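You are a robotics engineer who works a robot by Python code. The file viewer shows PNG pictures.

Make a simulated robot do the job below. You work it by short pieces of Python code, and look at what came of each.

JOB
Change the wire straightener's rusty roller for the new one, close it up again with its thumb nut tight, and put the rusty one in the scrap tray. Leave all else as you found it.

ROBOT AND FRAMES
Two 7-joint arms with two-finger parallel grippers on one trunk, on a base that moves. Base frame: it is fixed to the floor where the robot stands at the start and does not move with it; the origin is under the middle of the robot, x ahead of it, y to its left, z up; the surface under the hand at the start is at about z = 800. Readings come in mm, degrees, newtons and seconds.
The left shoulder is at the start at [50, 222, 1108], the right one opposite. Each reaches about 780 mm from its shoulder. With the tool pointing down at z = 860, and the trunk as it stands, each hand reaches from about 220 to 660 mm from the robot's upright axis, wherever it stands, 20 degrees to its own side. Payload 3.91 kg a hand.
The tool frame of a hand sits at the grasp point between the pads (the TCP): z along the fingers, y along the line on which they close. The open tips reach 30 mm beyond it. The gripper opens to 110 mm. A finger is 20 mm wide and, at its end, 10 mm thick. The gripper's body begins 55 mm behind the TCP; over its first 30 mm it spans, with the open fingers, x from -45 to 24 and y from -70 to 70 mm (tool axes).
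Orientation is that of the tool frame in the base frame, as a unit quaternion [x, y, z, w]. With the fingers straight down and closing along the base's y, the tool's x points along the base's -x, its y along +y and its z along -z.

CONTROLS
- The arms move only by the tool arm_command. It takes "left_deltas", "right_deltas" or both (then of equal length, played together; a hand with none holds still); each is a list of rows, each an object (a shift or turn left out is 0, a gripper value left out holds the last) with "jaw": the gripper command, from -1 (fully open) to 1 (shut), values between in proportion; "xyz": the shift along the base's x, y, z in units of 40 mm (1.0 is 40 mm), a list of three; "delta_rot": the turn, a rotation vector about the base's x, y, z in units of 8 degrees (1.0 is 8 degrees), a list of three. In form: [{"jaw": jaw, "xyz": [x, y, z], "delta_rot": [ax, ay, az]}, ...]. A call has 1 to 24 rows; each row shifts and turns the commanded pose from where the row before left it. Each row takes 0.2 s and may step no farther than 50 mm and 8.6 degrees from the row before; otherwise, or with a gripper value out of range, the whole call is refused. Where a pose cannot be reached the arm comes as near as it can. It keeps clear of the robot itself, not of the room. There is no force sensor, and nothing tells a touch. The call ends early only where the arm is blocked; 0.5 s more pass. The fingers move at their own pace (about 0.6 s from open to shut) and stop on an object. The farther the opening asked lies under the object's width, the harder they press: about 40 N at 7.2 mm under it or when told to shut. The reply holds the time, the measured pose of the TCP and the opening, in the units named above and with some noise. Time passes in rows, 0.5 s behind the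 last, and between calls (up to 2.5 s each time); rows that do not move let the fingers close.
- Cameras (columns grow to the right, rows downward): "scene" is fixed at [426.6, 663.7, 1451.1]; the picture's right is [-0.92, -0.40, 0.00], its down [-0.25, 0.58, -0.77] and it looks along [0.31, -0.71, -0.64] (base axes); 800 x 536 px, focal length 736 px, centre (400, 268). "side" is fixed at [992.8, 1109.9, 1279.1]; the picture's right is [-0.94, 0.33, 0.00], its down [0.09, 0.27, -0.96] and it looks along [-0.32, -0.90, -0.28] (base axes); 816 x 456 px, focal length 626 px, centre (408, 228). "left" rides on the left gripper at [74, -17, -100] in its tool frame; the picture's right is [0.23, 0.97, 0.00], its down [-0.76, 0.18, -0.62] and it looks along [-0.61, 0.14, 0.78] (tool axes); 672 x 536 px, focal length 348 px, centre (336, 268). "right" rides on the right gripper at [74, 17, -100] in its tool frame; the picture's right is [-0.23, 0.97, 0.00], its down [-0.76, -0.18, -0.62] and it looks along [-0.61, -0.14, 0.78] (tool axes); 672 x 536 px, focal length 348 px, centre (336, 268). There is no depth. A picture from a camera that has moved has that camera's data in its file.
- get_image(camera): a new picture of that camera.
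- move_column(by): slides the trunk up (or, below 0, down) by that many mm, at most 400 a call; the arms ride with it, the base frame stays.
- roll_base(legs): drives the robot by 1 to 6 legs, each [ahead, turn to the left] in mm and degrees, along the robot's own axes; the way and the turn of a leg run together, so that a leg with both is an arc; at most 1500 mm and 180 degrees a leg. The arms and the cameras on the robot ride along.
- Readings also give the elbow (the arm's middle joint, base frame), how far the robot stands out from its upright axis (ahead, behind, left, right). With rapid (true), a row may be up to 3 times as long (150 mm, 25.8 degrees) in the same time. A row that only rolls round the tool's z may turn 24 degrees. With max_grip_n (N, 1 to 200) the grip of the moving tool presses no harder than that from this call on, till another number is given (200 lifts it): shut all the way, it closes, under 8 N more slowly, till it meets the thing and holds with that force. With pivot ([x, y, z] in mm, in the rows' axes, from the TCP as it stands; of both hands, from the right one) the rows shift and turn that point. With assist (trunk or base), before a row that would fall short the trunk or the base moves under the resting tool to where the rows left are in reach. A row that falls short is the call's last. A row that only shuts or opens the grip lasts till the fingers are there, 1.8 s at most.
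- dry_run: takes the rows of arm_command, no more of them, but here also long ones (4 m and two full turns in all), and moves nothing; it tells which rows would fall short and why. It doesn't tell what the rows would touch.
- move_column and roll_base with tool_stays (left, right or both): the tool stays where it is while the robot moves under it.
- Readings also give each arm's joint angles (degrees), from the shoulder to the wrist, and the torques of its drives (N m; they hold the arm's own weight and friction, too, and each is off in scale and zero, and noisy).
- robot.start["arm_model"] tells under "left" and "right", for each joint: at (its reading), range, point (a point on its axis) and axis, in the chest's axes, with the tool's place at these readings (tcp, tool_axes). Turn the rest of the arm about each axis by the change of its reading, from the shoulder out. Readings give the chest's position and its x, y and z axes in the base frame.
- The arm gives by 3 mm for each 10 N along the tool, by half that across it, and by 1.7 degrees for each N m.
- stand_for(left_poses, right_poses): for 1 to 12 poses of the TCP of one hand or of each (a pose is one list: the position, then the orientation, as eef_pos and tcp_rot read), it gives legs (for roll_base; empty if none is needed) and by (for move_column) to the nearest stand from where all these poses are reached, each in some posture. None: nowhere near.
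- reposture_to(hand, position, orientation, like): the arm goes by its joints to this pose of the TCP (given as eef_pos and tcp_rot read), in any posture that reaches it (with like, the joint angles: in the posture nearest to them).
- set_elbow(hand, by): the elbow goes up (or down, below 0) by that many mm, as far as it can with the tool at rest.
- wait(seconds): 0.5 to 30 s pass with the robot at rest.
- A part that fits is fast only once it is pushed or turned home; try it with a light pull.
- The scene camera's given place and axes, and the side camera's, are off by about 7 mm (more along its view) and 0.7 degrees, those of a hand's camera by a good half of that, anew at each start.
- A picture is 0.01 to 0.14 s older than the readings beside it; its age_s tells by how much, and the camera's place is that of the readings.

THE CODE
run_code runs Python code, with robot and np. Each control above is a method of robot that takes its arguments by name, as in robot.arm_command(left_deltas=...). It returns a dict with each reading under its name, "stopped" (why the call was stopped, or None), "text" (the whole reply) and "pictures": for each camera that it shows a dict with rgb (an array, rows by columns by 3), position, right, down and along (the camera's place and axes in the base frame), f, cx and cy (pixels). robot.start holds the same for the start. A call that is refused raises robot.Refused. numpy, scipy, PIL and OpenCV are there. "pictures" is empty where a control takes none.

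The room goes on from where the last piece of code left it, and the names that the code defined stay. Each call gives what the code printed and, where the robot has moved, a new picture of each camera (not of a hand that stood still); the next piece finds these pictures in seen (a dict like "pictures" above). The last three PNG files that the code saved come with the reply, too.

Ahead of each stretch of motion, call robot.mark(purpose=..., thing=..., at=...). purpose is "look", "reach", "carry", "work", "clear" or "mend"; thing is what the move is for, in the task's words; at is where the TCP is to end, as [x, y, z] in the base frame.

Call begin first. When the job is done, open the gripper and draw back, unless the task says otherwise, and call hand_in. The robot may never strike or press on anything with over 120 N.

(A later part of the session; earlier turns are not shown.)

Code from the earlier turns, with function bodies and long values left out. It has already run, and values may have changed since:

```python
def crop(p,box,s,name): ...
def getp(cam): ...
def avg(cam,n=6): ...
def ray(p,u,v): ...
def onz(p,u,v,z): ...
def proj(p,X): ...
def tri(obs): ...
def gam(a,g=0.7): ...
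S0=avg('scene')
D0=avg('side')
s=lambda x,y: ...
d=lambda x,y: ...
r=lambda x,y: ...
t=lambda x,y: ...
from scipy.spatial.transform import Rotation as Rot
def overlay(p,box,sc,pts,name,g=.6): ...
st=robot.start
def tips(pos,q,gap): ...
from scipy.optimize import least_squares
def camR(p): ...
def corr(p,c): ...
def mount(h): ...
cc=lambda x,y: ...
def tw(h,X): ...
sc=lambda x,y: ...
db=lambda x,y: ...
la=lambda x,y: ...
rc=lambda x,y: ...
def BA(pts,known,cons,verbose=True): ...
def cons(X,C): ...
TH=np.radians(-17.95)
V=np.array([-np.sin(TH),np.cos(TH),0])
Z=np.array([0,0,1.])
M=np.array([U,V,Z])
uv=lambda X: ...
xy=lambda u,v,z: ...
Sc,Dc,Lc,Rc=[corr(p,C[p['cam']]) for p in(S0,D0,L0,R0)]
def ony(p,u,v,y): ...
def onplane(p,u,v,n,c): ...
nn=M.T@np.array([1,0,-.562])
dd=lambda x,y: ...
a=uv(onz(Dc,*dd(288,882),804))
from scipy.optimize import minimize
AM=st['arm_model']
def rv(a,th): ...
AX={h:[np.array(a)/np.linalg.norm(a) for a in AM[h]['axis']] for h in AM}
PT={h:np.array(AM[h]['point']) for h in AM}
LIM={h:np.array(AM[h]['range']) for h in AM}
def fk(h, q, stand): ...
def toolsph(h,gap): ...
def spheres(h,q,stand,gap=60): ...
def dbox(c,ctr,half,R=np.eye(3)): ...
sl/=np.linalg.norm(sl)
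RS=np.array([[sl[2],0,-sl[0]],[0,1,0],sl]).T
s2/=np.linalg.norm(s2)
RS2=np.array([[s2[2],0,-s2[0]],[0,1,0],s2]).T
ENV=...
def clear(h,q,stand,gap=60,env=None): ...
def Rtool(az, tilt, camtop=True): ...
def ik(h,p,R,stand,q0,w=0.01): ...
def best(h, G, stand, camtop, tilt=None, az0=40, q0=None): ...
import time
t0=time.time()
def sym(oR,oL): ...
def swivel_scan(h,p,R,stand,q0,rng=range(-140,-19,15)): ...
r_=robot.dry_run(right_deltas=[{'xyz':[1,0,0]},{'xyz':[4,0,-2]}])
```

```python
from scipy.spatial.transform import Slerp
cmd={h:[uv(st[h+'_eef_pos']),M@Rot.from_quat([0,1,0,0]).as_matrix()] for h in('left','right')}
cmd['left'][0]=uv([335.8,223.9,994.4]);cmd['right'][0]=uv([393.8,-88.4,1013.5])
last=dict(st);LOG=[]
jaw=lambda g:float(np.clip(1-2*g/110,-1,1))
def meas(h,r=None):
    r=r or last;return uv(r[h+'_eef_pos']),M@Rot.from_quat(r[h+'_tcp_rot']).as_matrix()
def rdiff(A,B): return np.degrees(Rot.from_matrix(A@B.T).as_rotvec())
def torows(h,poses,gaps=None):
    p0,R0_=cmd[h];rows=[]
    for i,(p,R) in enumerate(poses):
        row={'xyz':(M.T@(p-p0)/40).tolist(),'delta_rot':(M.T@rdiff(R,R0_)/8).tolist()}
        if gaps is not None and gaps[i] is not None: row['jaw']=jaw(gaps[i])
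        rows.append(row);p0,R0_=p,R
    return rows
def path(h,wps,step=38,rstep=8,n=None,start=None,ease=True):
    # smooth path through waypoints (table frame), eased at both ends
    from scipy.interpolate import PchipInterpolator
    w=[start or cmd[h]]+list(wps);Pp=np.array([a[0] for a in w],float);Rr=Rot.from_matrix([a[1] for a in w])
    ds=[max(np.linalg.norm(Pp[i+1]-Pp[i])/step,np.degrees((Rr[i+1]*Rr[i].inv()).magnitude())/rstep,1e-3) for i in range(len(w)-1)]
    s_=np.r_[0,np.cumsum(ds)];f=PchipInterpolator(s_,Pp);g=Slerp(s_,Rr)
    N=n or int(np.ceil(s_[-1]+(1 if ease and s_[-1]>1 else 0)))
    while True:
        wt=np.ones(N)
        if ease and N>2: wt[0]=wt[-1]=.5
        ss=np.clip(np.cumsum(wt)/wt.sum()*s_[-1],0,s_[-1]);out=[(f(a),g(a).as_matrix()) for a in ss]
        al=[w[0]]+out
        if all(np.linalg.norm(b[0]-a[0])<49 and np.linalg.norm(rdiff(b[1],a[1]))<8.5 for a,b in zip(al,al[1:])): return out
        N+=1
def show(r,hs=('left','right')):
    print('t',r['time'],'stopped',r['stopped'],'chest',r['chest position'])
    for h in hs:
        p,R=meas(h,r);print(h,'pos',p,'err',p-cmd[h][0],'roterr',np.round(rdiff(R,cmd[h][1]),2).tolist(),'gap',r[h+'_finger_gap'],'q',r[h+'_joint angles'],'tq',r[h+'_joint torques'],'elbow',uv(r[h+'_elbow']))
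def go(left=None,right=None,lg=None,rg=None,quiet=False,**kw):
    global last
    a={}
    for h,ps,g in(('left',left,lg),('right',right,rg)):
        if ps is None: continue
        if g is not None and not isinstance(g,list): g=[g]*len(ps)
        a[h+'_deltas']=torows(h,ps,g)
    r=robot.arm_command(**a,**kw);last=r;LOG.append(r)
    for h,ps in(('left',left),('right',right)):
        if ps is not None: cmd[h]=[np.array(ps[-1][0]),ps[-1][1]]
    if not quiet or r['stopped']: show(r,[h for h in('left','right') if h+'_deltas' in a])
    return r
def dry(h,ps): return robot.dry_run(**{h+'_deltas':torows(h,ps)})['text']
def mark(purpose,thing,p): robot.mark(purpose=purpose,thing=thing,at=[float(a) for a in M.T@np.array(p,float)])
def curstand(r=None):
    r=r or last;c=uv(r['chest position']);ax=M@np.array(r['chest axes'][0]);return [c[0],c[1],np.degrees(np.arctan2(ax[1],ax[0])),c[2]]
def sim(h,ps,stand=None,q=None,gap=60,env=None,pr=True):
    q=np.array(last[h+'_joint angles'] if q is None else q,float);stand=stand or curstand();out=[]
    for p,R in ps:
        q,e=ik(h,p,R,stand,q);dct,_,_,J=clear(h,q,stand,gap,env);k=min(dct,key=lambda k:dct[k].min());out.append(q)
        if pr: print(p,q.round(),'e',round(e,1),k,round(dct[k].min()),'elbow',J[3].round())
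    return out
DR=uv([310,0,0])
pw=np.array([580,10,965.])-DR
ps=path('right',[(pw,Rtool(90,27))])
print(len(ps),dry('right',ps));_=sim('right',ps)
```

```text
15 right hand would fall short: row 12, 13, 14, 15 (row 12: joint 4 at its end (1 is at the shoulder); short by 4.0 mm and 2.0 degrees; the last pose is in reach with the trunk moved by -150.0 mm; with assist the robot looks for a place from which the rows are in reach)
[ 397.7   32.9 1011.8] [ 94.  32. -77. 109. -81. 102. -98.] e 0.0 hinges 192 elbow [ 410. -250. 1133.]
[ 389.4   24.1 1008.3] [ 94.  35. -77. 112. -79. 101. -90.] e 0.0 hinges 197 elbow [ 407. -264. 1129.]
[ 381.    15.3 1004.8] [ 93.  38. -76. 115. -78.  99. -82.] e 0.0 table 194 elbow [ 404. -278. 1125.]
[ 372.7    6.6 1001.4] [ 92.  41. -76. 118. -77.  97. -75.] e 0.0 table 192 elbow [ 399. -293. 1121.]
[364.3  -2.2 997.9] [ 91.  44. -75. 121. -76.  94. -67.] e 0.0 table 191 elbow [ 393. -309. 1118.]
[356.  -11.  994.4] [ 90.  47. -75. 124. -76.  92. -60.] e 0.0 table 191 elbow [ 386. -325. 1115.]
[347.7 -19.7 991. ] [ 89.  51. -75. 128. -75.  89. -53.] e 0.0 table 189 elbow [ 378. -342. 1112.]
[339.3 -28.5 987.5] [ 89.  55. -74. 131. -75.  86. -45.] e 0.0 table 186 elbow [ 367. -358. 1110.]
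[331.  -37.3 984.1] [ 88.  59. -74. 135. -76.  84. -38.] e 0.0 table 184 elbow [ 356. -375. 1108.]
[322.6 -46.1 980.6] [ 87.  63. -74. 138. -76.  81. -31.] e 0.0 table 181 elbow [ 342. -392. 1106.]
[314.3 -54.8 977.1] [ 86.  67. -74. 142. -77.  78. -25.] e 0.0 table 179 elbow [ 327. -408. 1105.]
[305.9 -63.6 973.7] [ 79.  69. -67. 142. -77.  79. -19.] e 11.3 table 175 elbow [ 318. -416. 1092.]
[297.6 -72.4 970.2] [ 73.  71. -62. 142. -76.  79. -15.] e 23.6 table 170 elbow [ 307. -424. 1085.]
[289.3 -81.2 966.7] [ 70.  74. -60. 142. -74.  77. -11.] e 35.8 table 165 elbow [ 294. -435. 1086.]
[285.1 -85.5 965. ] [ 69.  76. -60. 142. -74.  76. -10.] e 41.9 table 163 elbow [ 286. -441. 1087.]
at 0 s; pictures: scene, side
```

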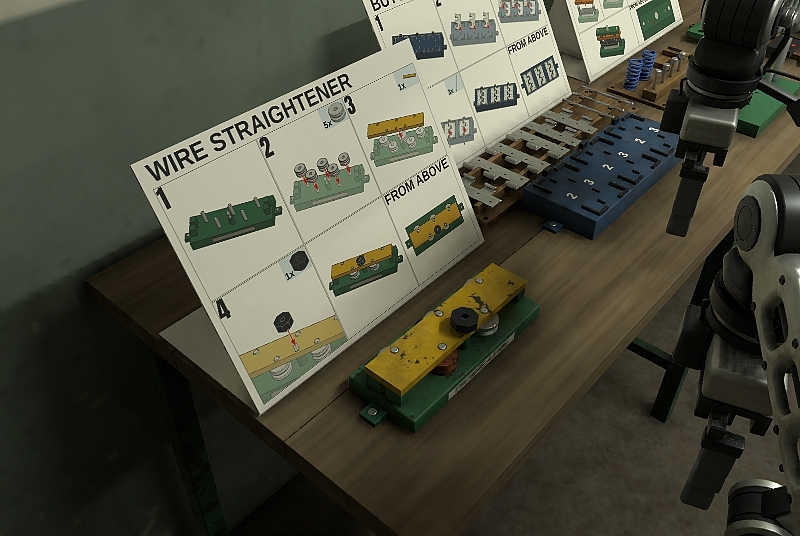

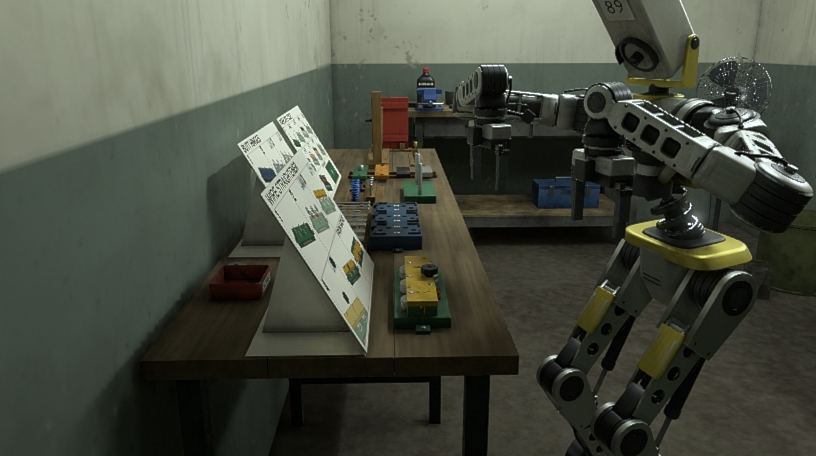

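```python
STD=[305*np.cos(TH),-305*np.sin(TH),17.95,1160]
def ik3(h,p,R,stand,q0,q3=None):
    def f(q):
        pp,RR,_,_=fk(h,q,stand);return np.r_[pp-p,200*Rot.from_matrix(RR@R.T).as_rotvec(),0.3*(q[2]-q3) if q3 is not None else 0,0.005*(q-q0)]
    o=least_squares(f,np.clip(q0,LIM[h][:,0]+2.1,LIM[h][:,1]-2.1),bounds=(LIM[h][:,0]+2,LIM[h][:,1]-2));return o.x,np.linalg.norm(o.fun[:6])
def minclear(h,q,stand,gap=55,env=None):
    dct,p,R,J=clear(h,q,stand,gap,env);return np.concatenate(list(dct.values()))
def plan(h,qa,qb,stand,N=7,want=32,via=None,env=None,gap=55,q3=-80):
    init=np.linspace(qa,qb,N+2)[1:-1] if via is None else np.vstack([np.linspace(qa,via,N//2+2)[1:],np.linspace(via,qb,N-N//2+1)[1:-1]])
    def f(x):
        Q=np.vstack([qa,x.reshape(N,7),qb]);res=[];F=[fk(h,q,stand) for q in Q]
        for i in range(N+1):
            res+=list((F[i+1][0]-F[i][0])*.06)+list(rdiff(F[i+1][1],F[i][1])*.25)+list((Q[i+1]-Q[i])*.05)
            for a in(0,.5):
                if i==0 and a==0: continue
                m=minclear(h,Q[i]*(1-a)+Q[i+1]*a,stand,gap,env);res.append(np.linalg.norm(np.maximum(want-m,0)**2/12))
        res+=list((Q[1:-1,2]-q3)*.15)
        return np.array(res)
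    o=least_squares(f,init.ravel(),bounds=(np.tile(LIM[h][:,0]+5,N),np.tile(LIM[h][:,1]-5,N)),max_nfev=40)
    Q=np.vstack([qa,o.x.reshape(N,7),qb])
    for q in Q:
        p,R,J,_=fk(h,q,stand);z=R[:,2];dct,_,_,_=clear(h,q,stand,gap,env)
        print(p,'az',round(np.degrees(np.arctan2(z[1],z[0]))),'tilt',round(np.degrees(np.arccos(-z[2]))),'xaz',round(np.degrees(np.arctan2(R[1,0],R[0,0]))),q.round(),{k:round(v.min()) for k,v in dct.items() if v.min()<45})
    return Q
R90=Rtool(90,27)
qa,e=ik3('right',np.array([539,274,910.]),R90,STD,np.array([90,10,-70,110,-70,80,-30.]),-75);print(qa,e)
qb,e=ik3('right',np.array([900,145,870.]),R90,STD,np.array([74,24,-92,50,-73,57,-55.]),-80);print(qb,e)
via,e=ik3('right',np.array([800,-40,980.]),Rtool(50,27),STD,qb,-80);print(via,e)
t0=time.time();Q=plan('right',qa,qb,STD,via=via);print(time.time()-t0)
```

```text
[  51.1   10.5  -75.   119.7 -133.4   88.    23.3] 0.0012651733169772553
[ 72.2  27.7 -80.   57.3 -83.9  63.8 -48.9] 0.0002801519508722731
[ 79.2  75.8 -80.  117.4 -97.3  64.2  10.4] 0.0012869994702529592
[539. 274. 910.] az 90 tilt 27 xaz 90 [  51.   10.  -75.  120. -133.   88.   23.] {}
[533.5 221.8 904.5] az 125 tilt 27 xaz 87 [  56.   22.  -76.  122. -110.   79.   20.] {}
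[686.7  27.5 895.1] az 96 tilt 11 xaz 71 [  62.   60.  -75.  124. -103.   79.    9.] {'sign1': 12, 'sup1': 32, 'hinges': 33}
[ 763.7   29.3 1023.4] az 62 tilt 28 xaz 63 [ 77.  66. -68. 122. -94.  73.  10.] {'sign1': 23}
[811.1 -62.7 978.5] az 45 tilt 26 xaz 47 [ 79.  78. -80. 116. -98.  65.  10.] {}
[ 861.6  -14.2 1036.1] az 54 tilt 34 xaz 62 [ 81.  68. -73. 104. -91.  65.  -7.] {'sign2': 27}
[894.1  74.7 957.2] az 66 tilt 32 xaz 78 [ 76.  49. -77.  86. -92.  60. -25.] {'sign1': 13, 'sign2': 11}
[893.8 103.1 910.7] az 80 tilt 27 xaz 82 [ 75.  39. -80.  73. -88.  64. -34.] {'sign1': 35, 'sign2': 28}
[900. 145. 870.] az 90 tilt 27 xaz 90 [ 72.  28. -80.  57. -84.  64. -49.] {'sign1': 20, 'sign2': 32, 'sup1': 33, 'wall': 44}
20.954180240631104
at 0 s; pictures: none, as the robot has not moved
```

```python
STD=[310,0,17.95,1108]
for G,az in((np.array([948,72,811.]),25),(np.array([900,155,815.]),85),(np.array([910,160,815.]),85)):
    x,e,dct,J=best('right',G,STD,True,tilt=27,az0=az);R=Rtool(x[7],27)
    print(G,x,dct,swivel_scan('right',G-22*R[:,2],R,STD,x[:7]))
print(ik3('right',np.array([539,274,850.]),R90,STD,qa,-75))
Rv=lambda xaz:Rtool(xaz,0)   # upright tool, camera toward azimuth xaz
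ql=np.array(st['left_joint angles'])
for p in([539,244.5,887],[539,244.5,940],[465,390,838],[557,244,872],[540,450,950]):
    print(p,ik3('left',np.array(p,float),Rv(180),STD,ql,-65))
DR=np.array([310,0,0.])
pw=np.array([630,85,990.])-DR
ps=path('right',[(pw,R90)])
print(len(ps),dry('right',ps));_=sim('right',ps[::3]+ps[-1:])
```

```text
[948.  72. 811.] [  83.1   23.3 -100.    69.8 -114.2   58.4   54.8   19.4   27.    25.5] {'sign1': 29, 'sign2': 26, 'sup1': 54, 'sup2': 58, 'wall': 26, 'hinges': 79, 'table': 19} [(-140, 1161, 17), (-125, 1129, 23), (-110, 1095, 25), (-95, 1059, 25), (-80, 1023, 25), (-65, 988, 25), (-50, 956, 25), (-35, 928, 12)]
[900. 155. 815.] [  95.8    7.6 -133.9   49.7  -29.4   44.9  -56.4   90.2   27.    23.5] {'sign1': 24, 'sign2': 24, 'sup1': 24, 'sup2': 76, 'wall': 44, 'hinges': 97, 'table': 23} [(-140, 1132, 20), (-125, 1111, 21), (-110, 1086, 18), (-95, 1060, 14), (-80, 1034, 12), (-65, 1009, 12), (-50, 986, 13), (-35, 968, 17), (-20, 956, 22)]
[910. 160. 815.] [  91.2   10.2 -120.8   49.4  -49.6   45.9  -40.5   82.7   27.    25.3] {'sign1': 25, 'sign2': 25, 'sup1': 25, 'sup2': 71, 'wall': 38, 'hinges': 109, 'table': 23} [(-140, 1132, 15), (-125, 1111, 23), (-110, 1086, 22), (-95, 1060, 18), (-80, 1034, 16), (-65, 1008, 16), (-50, 986, 18), (-35, 968, 22), (-20, 956, 20)]
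(array([  49.4,   -7.6,  -75. ,   99.3, -139.2,   87. ,   19.5]), np.float64(0.0002666644826828712))
[539, 244.5, 887] (array([  59.2,   49.3,  -65. ,  136.9, -103.1,  104.6, -116.4]), np.float64(0.00028262188147803487))
[539, 244.5, 940] (array([  71.6,   49.3,  -65. ,  137.1,  -90.3,  106. , -112.8]), np.float64(0.00010887953939753263))
[465, 390, 838] (array([  44.8,   89.9,  -65. ,  136.8, -105. ,   76.4, -149.3]), np.float64(0.0011082373936354805))
[557, 244, 872] (array([  56.8,   46.9,  -65. ,  132.5, -106.9,  104.3, -119.4]), np.float64(0.0003117926088126498))
[540, 450, 950] (array([  73.1,   80.2,  -65. ,  117.7,  -88.7,   98.7, -161. ]), np.float64(0.0006425201389713489))
15 every row is in reach
[ 399.    39.  1012.7] [ 94.  31. -77. 107. -81. 102. -98.] e 0.0 hinges 192 elbow [ 411. -244. 1134.]
[ 381.4   49.2 1007.6] [ 93.  32. -77. 110. -78.  97. -74.] e 0.0 table 196 elbow [ 410. -250. 1127.]
[ 363.9   59.4 1002.6] [ 91.  34. -76. 114. -78.  90. -50.] e 0.0 table 197 elbow [ 408. -261. 1120.]
[346.3  69.7 997.6] [ 90.  36. -76. 120. -81.  82. -23.] e 0.0 table 193 elbow [ 406. -271. 1113.]
[328.8  79.9 992.5] [ 89.  37. -76. 126. -88.  77.   6.] e 0.0 table 188 elbow [ 405. -274. 1107.]
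[320.  85. 990.] [ 88.  36. -77. 130. -93.  75.  22.] e 0.0 table 186 elbow [ 406. -272. 1105.]
at 0 s; pictures: scene, side
```

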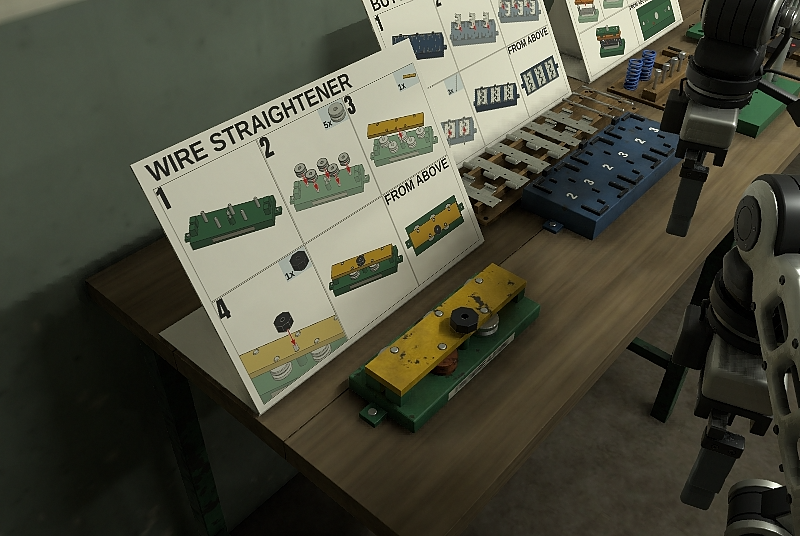

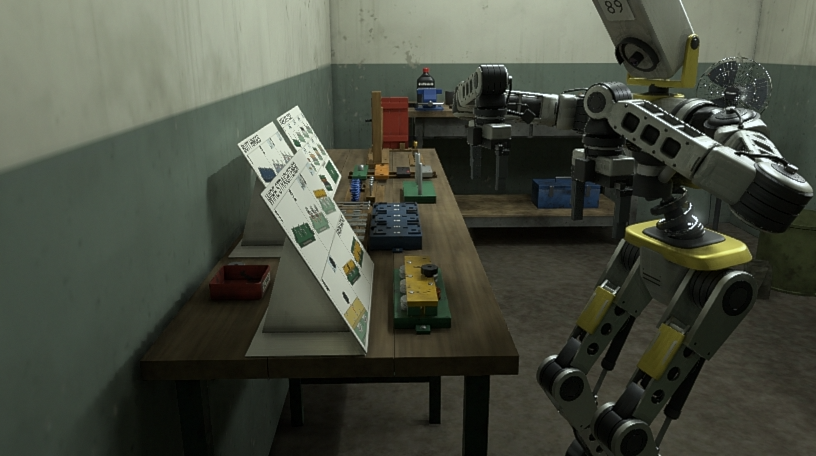

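```python
mark('reach','rusty roller',[630,92,990])
ps=path('right',[(np.array([320,80,990.]),R90)])
r=go(right=ps,rg=52)
R1=avg('right',3);R1['cam']='right';S1=avg('scene',3);S1['cam']='scene';D1=avg('side',3);D1['cam']='side';rd1=dict(last)
print(r['stands out'])
```

```text
t 3.5 stopped None chest [-0.9, 0.4, 1104.9]
right pos [321.   79.3 989. ] err [ 1.  -0.7 -1. ] roterr [0.01, -0.05, 0.03] gap 52.0 q [92.0, 38.2, -79.7, 130.1, -91.1, 72.5, 21.5] tq [10.51, -0.97, 5.76, -1.14, -0.12, -0.37, 0.08] elbow [ 401.1 -281.7 1117.2]
[382.0, 293.0, 530.0, 453.0]
at 3 s; pictures: scene, right, side
```

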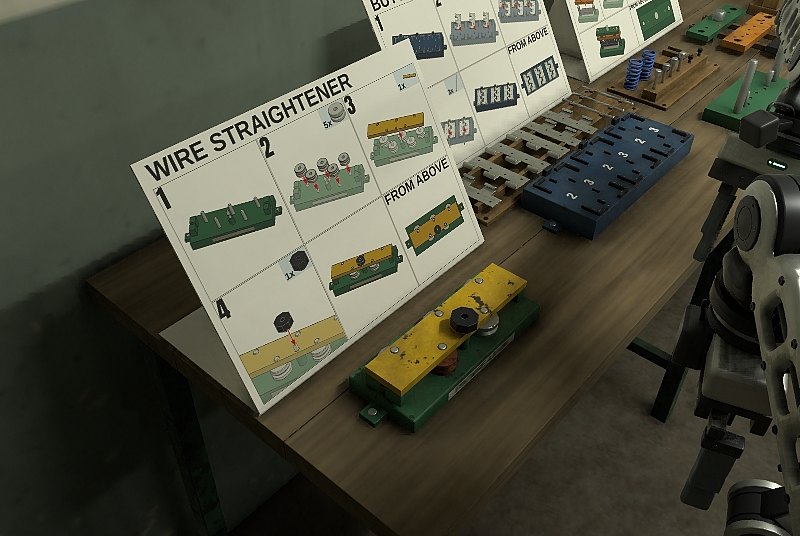

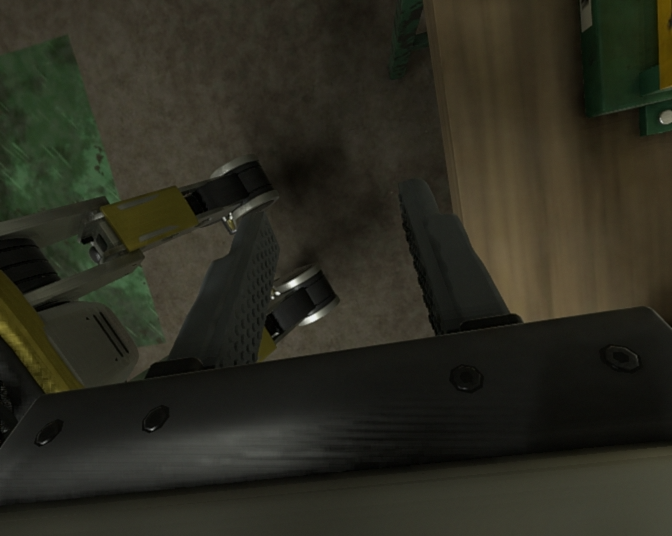

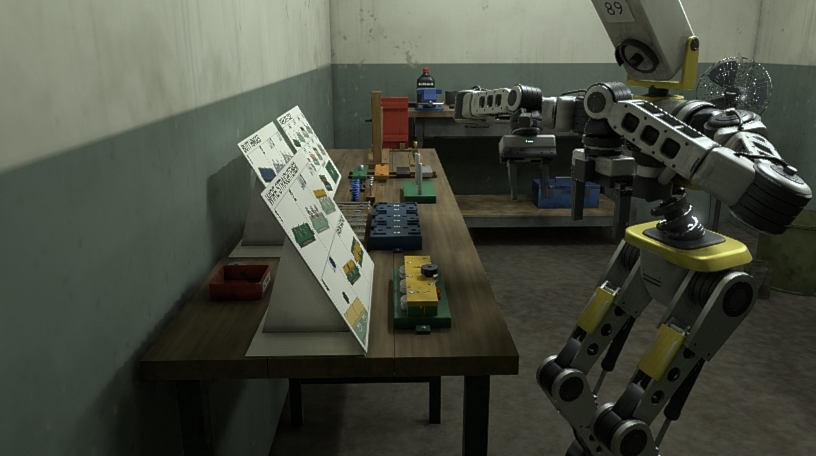

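```python
mark('reach','thumb nut',[560,325,994])
r=robot.roll_base(legs=[[157,-31.4],[157,31.4]]);last=r;print(r['text'])
print(curstand(),meas('left')[0],meas('right')[0])
```

```text
time: 10.8
left_eef_pos: [622.0, 105.5, 993.7]
left_tcp_rot: [0.055, 0.999, 0.0, -0.001]
left_finger_gap: 110.0
left_joint angles: [72.2, 56.0, -51.6, 127.1, -83.6, 114.6, -110.9]
left_joint torques: [9.87, 1.96, 3.29, -0.51, -0.01, -0.12, -0.03]
left_elbow: [537.0, 353.1, 1060.2]
right_eef_pos: [587.9, -139.1, 990.6]
right_tcp_rot: [0.816, 0.529, 0.198, -0.127]
right_finger_gap: 52.0
right_joint angles: [91.9, 38.2, -79.6, 130.1, -91.1, 72.5, 21.3]
right_joint torques: [9.99, -0.74, 5.38, -1.28, -0.2, -0.47, 0.08]
right_elbow: [513.6, -502.4, 1119.4]
trunk travel left (down, up): [-347.0, 136.0]
robot x, y, heading: [263.9, -82.4, -6.2]
stands out: [382.0, 293.0, 530.0, 453.0]
chest position: [263.5, -80.8, 1105.2]
chest axes: [[0.994, -0.1095, 0.0], [0.1095, 0.994, 0.0], [0.0, 0.0, 1.0]]
stopped in leg 2: the robot was blocked (the scanner: something stands in the base's way); the commanded pose is now the measured one
[np.float64(275.57585759636424), np.float64(4.340127881568489), np.float64(11.663589269255379), np.float64(1105.2)] [559.2 292.1 993.7] [602.2  48.9 990.6]
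at 11 s; pictures: scene, right, left, side
```

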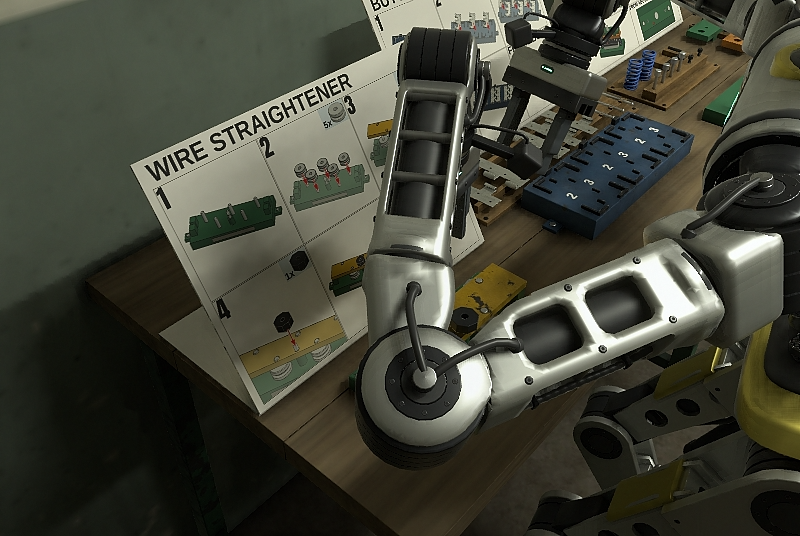

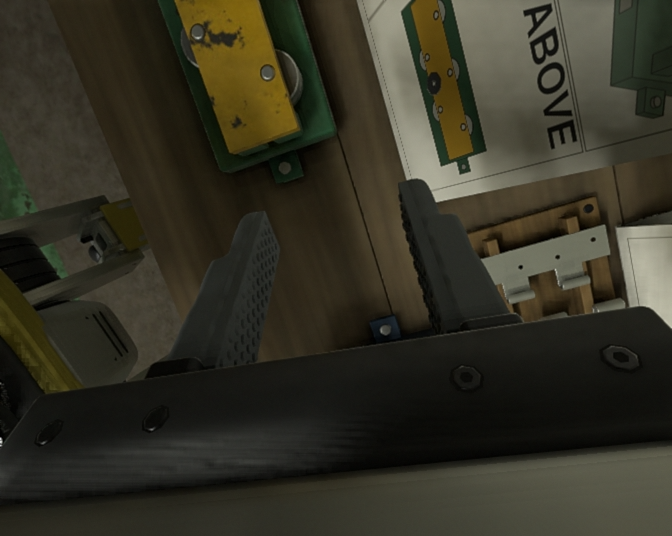

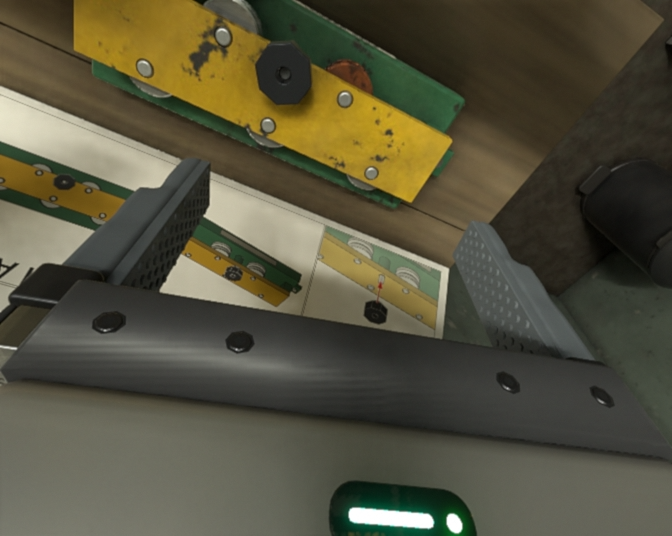

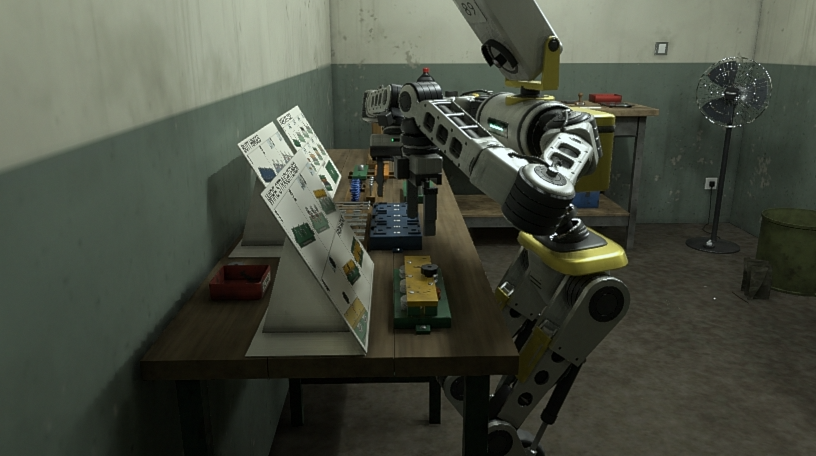

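```python
def snap(*cams,n=3):
    out=[]
    for c in cams:
        p=avg(c,n);p['cam']=c;out.append(p)
    return out
S2,D2,L2,R2=snap('scene','side','left','right',n=4);rd2=dict(last)
for h in cmd: cmd[h]=list(meas(h))
crop(gam(D2['rgb'],.45),(340,200,660,456),4.2,'a.png')
crop(gam(S2['rgb'],.45),(460,280,800,536),4,'b.png')
crop(gam(R1['rgb'],.45),(0,0,500,400),2.8,'c.png')
```

```text
at 11 s; pictures: a.png, b.png, c.png
```

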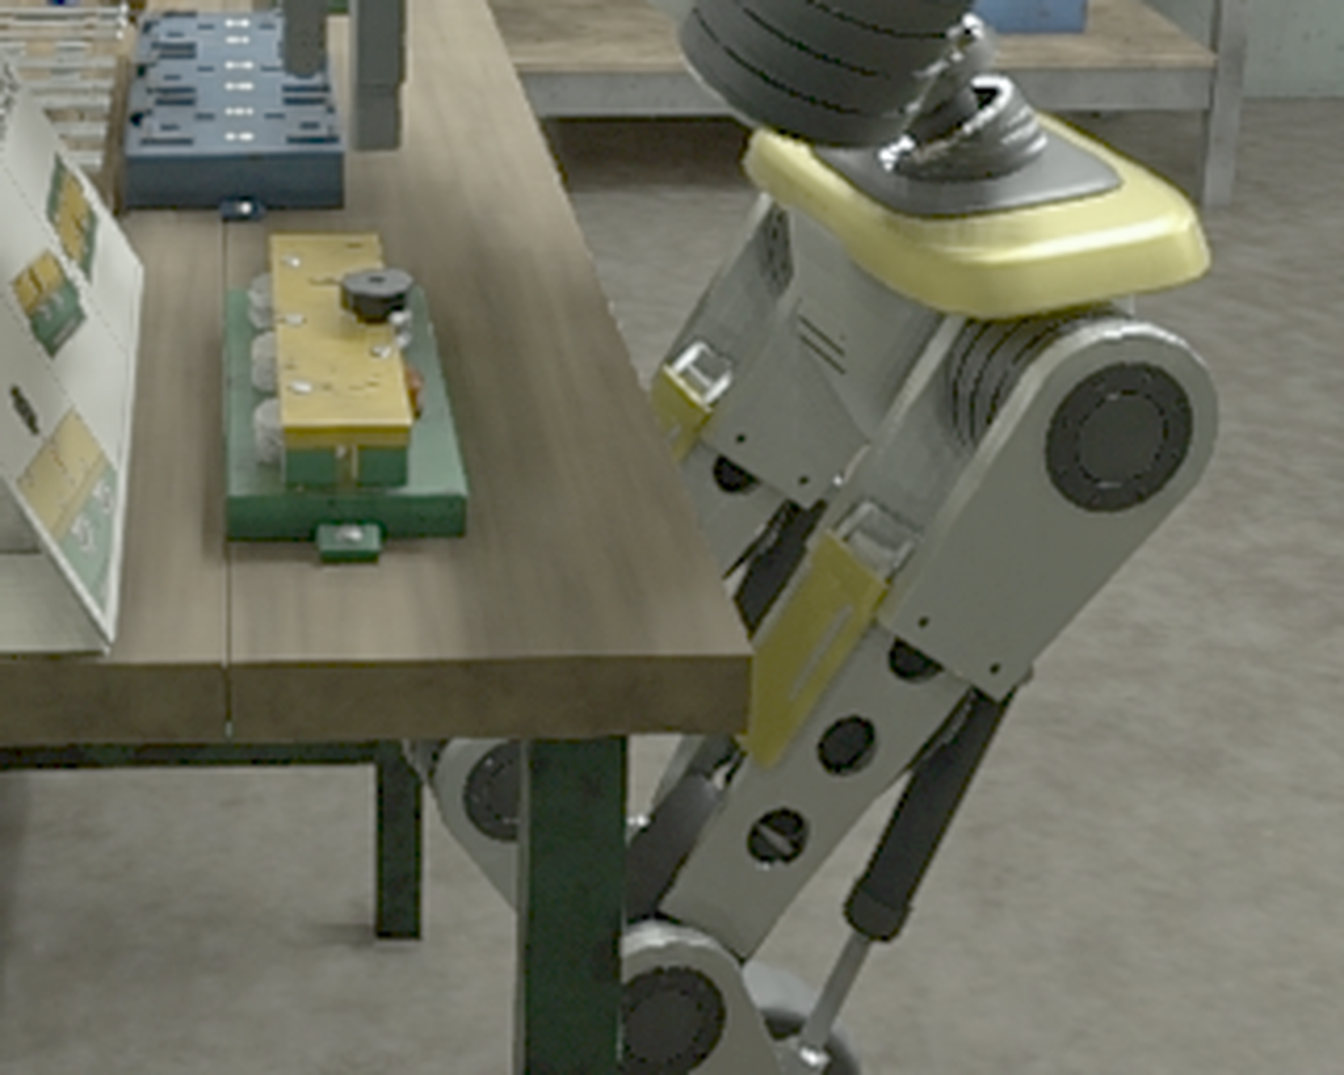

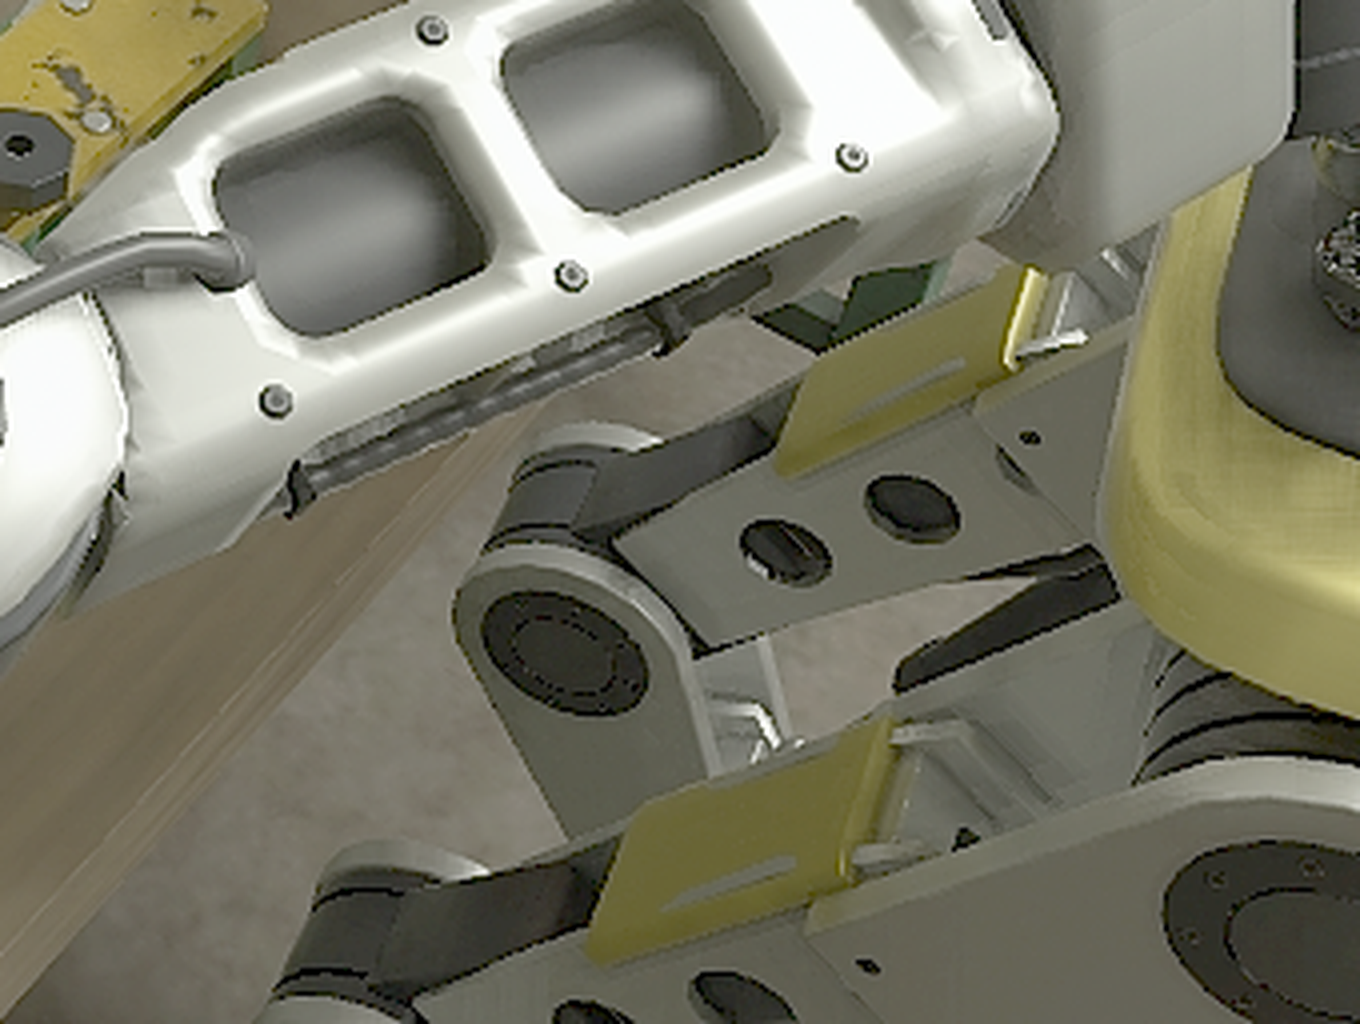

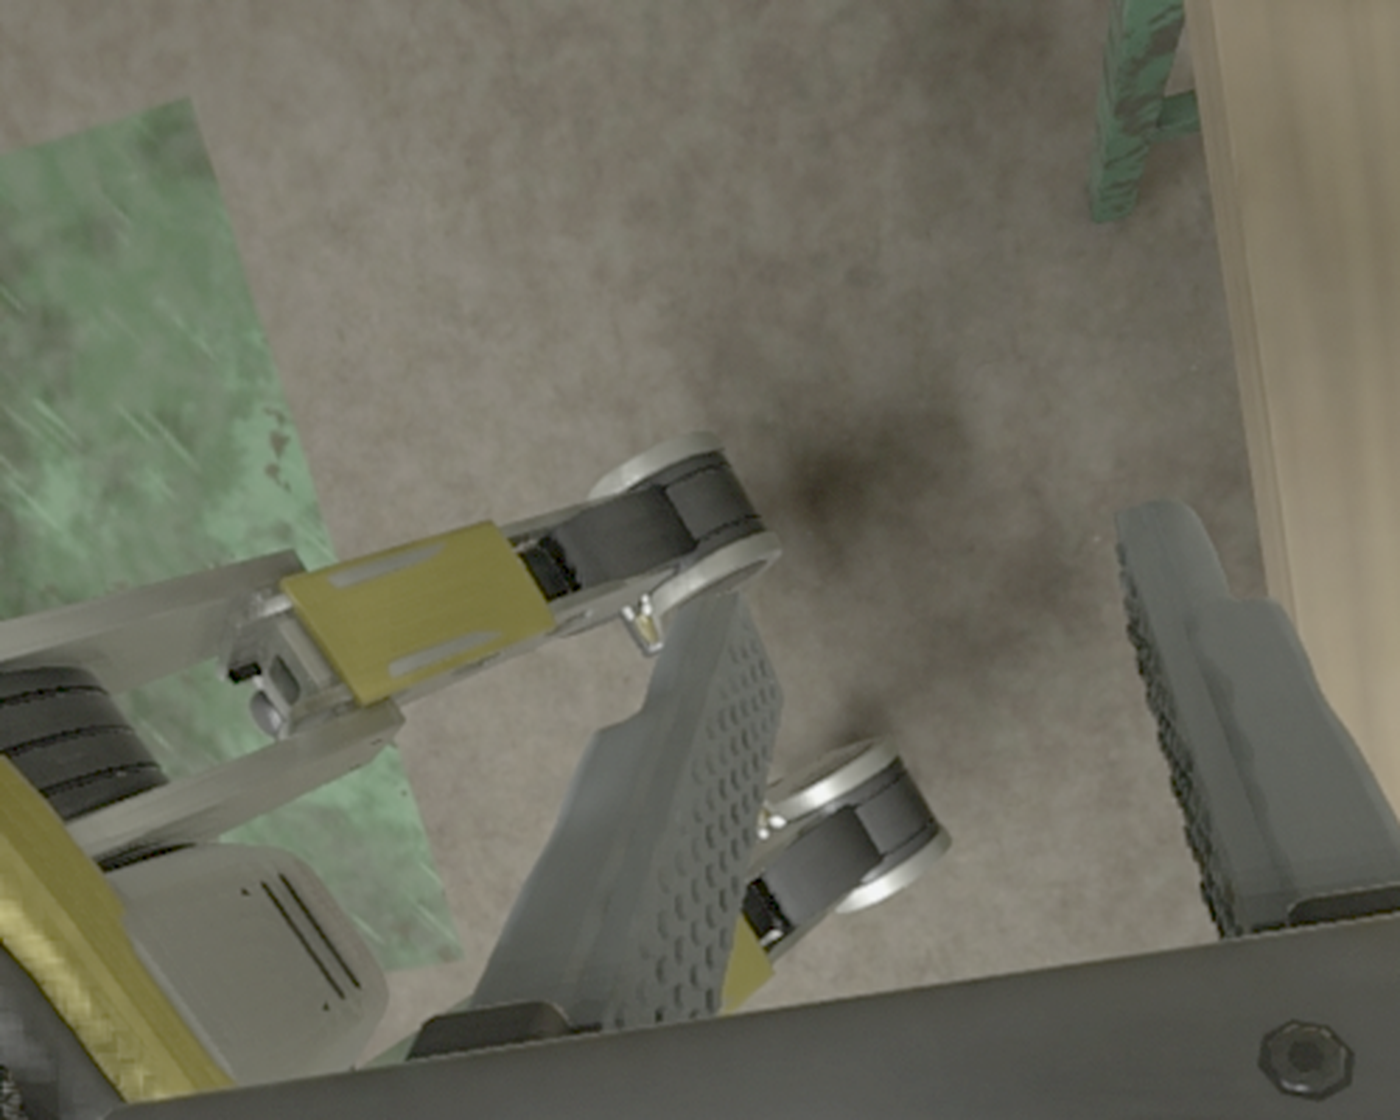

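```python
def ustand(h): return 275.6+100*np.cos(np.radians(11.7))+160*np.sin(np.radians(11.7))-100*np.cos(np.radians(h))-160*np.sin(np.radians(h))
for stand in([275.6,4.3,11.7,1105],[275.6,4.3,11.7,1040],[275.6,4.3,20,1105],[275.6,4.3,28,1105],[275.6,80,11.7,1105],[ustand(30),0,30,1105],[ustand(30),50,30,1105],[ustand(45),0,45,1105]):
    for G,az in((np.array([948,72,811.]),25),(np.array([895,150,815.]),75)):
        x,e,dct,J=best('right',G,stand,True,az0=az);print(np.round(stand),G,x,round(e,2),min(v for k,v in dct.items() if k!='table'),J[1][:2])
```

```text
[ 276.    4.   12. 1105.] [948.  72. 811.] [  72.9   10.   -77.7   50.1 -124.2   60.6   32.8   22.3   29.4   25.4] 0.0 25 [ 369.6 -203.1]
[ 276.    4.   12. 1105.] [895. 150. 815.] [ 77.4  -2.7 -81.7  22.  -77.   63.  -57.6  85.9  30.9  16.5] 0.0 16 [ 369.6 -203.1]
[ 276.    4.   12. 1040.] [948.  72. 811.] [  85.6   11.1  -90.1   52.  -108.4   63.3   35.4   21.4   27.6   26.6] 0.0 27 [ 369.6 -203.1]
[ 276.    4.   12. 1040.] [895. 150. 815.] [  90.    -3.5 -111.7   22.   -43.7   66.   -61.5   90.    29.6   19.4] 0.0 19 [ 369.6 -203.1]
[ 276.    4.   20. 1105.] [948.  72. 811.] [  81.9   25.1  -97.3   63.2 -111.5   55.8   44.8   22.1   27.8   27. ] 0.0 27 [ 398.6 -187.4]
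[ 276.    4.   20. 1105.] [895. 150. 815.] [ 79.5   9.3 -87.6  31.4 -74.4  68.5 -61.1  97.7  24.6  23.8] 0.0 24 [ 398.6 -187.4]
[ 276.    4.   28. 1105.] [948.  72. 811.] [  89.1   37.9 -109.8   74.9 -108.9   51.3   54.    22.1   27.8   27. ] 0.0 27 [ 424.1 -168.4]
[ 276.    4.   28. 1105.] [895. 150. 815.] [ 81.1  23.6 -91.3  45.9 -75.7  69.4 -57.3 103.6  19.9  25.8] 0.0 26 [ 424.1 -168.4]
[ 276.   80.   12. 1105.] [948.  72. 811.] [  70.5   23.9  -76.1   63.5 -123.2   61.1   31.3   22.5   29.6   25.1] 0.0 25 [ 369.6 -127.4]
[ 276.   80.   12. 1105.] [895. 150. 815.] [ 77.4  10.5 -82.5  35.6 -77.   68.8 -62.7  93.3  27.5  21.5] 0.0 21 [ 369.6 -127.4]
[ 239.    0.   30. 1105.] [948.  72. 811.] [  84.3   37.6 -101.9   64.8 -107.4   52.6   44.4   22.1   27.8   26.9] 0.0 27 [ 393.8 -167.4]
[ 239.    0.   30. 1105.] [895. 150. 815.] [ 78.3  22.9 -83.9  35.1 -75.8  69.  -61.1  97.7  24.6  23.8] 0.0 24 [ 393.8 -167.4]
[ 239.   50.   30. 1105.] [948.  72. 811.] [  76.6   46.5  -88.7   71.5 -114.    56.9   40.5   21.8   27.7   26.8] 0.0 27 [ 393.8 -117.4]
[ 239.   50.   30. 1105.] [895. 150. 815.] [ 76.6  32.9 -81.8  46.5 -78.2  70.1 -60.   98.5  23.7  24. ] 0.0 24 [ 393.8 -117.4]
[ 222.    0.   45. 1105.] [948.  72. 811.] [  71.3   62.9  -83.3   77.9 -116.1   57.5   45.7   22.1   27.8   27. ] 0.0 27 [ 414.6 -121.8]
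[ 222.    0.   45. 1105.] [895. 150. 815.] [ 70.8  47.4 -71.2  52.2 -85.8  74.3 -57.9 103.   20.2  25.6] 0.0 26 [ 414.6 -121.8]
at 11 s; pictures: none, as the robot has not moved
```

```python
r=robot.roll_base(legs=[[0,11]],tool_stays='both');last=r;print(r['text'])
print(curstand(),meas('left')[0],meas('right')[0])
```

```text
time: 13.7
left_eef_pos: [621.9, 105.6, 993.8]
left_tcp_rot: [0.054, 0.999, 0.0, -0.001]
left_finger_gap: 110.0
left_joint angles: [72.8, 53.2, -52.4, 125.6, -84.6, 115.1, -111.6]
left_joint torques: [10.39, 1.91, 3.21, -0.42, -0.02, -0.09, -0.02]
left_elbow: [532.8, 349.8, 1059.8]
right_eef_pos: [587.9, -139.0, 990.7]
right_tcp_rot: [0.816, 0.529, 0.198, -0.127]
right_finger_gap: 52.0
right_joint angles: [91.9, 40.3, -79.4, 131.6, -91.2, 72.8, 22.6]
right_joint torques: [9.7, -0.42, 5.31, -1.35, -0.22, -0.47, 0.05]
right_elbow: [520.8, -501.6, 1116.5]
trunk travel left (down, up): [-347.0, 136.0]
robot x, y, heading: [261.8, -82.3, -4.5]
stands out: [388.0, 293.0, 520.0, 463.0]
chest position: [263.5, -80.8, 1105.2]
chest axes: [[0.997, -0.0779, 0.0], [0.0779, 0.997, 0.0], [0.0, 0.0, 1.0]]
stopped in leg 1: the robot was blocked (the scanner: something stands in the base's way); the commanded pose is now the measured one
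[np.float64(275.57585759636424), np.float64(4.340127881568489), np.float64(13.482305443183229), np.float64(1105.2)] [559.1 292.1 993.8] [602.1  48.9 990.7]
at 14 s; pictures: scene, side
```

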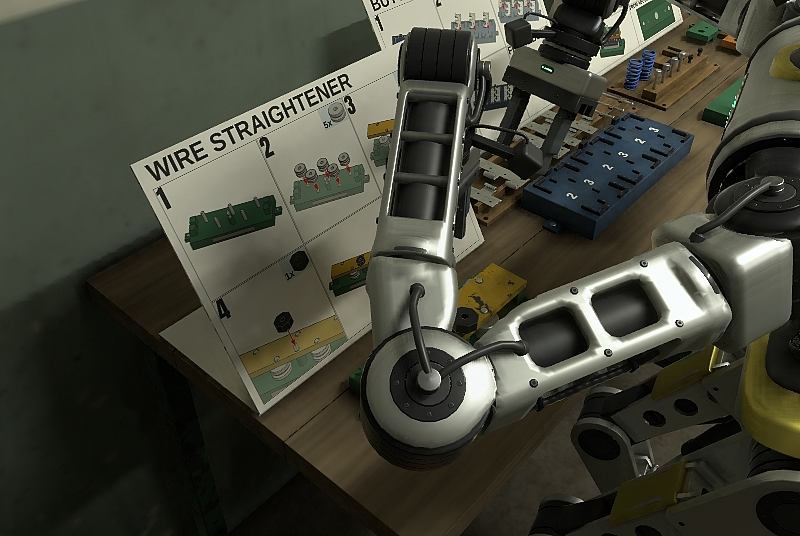

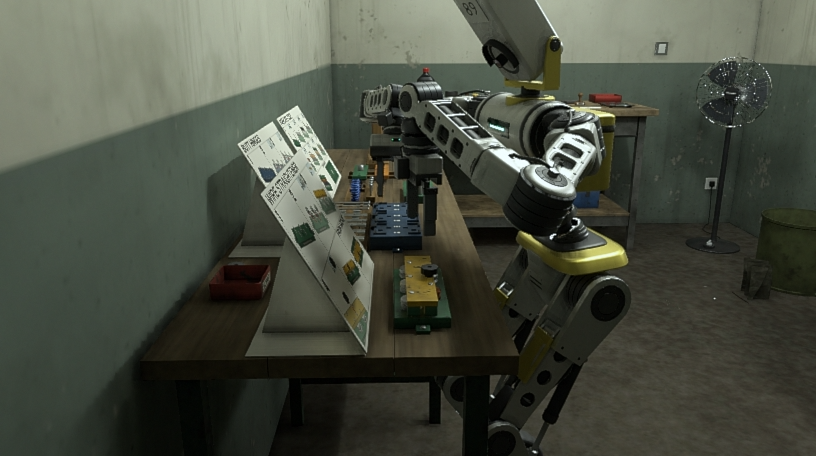

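```python
for h in cmd: cmd[h]=list(meas(h))
crop(gam(L2['rgb'],.7),(60,0,280,130),6,'a.png')
crop(gam(L2['rgb'],.7),(240,30,480,220),6,'b.png')
crop(gam(R2['rgb'],.55),(150,0,450,350),4,'c.png')
```

```text
at 14 s; pictures: a.png, b.png, c.png
```

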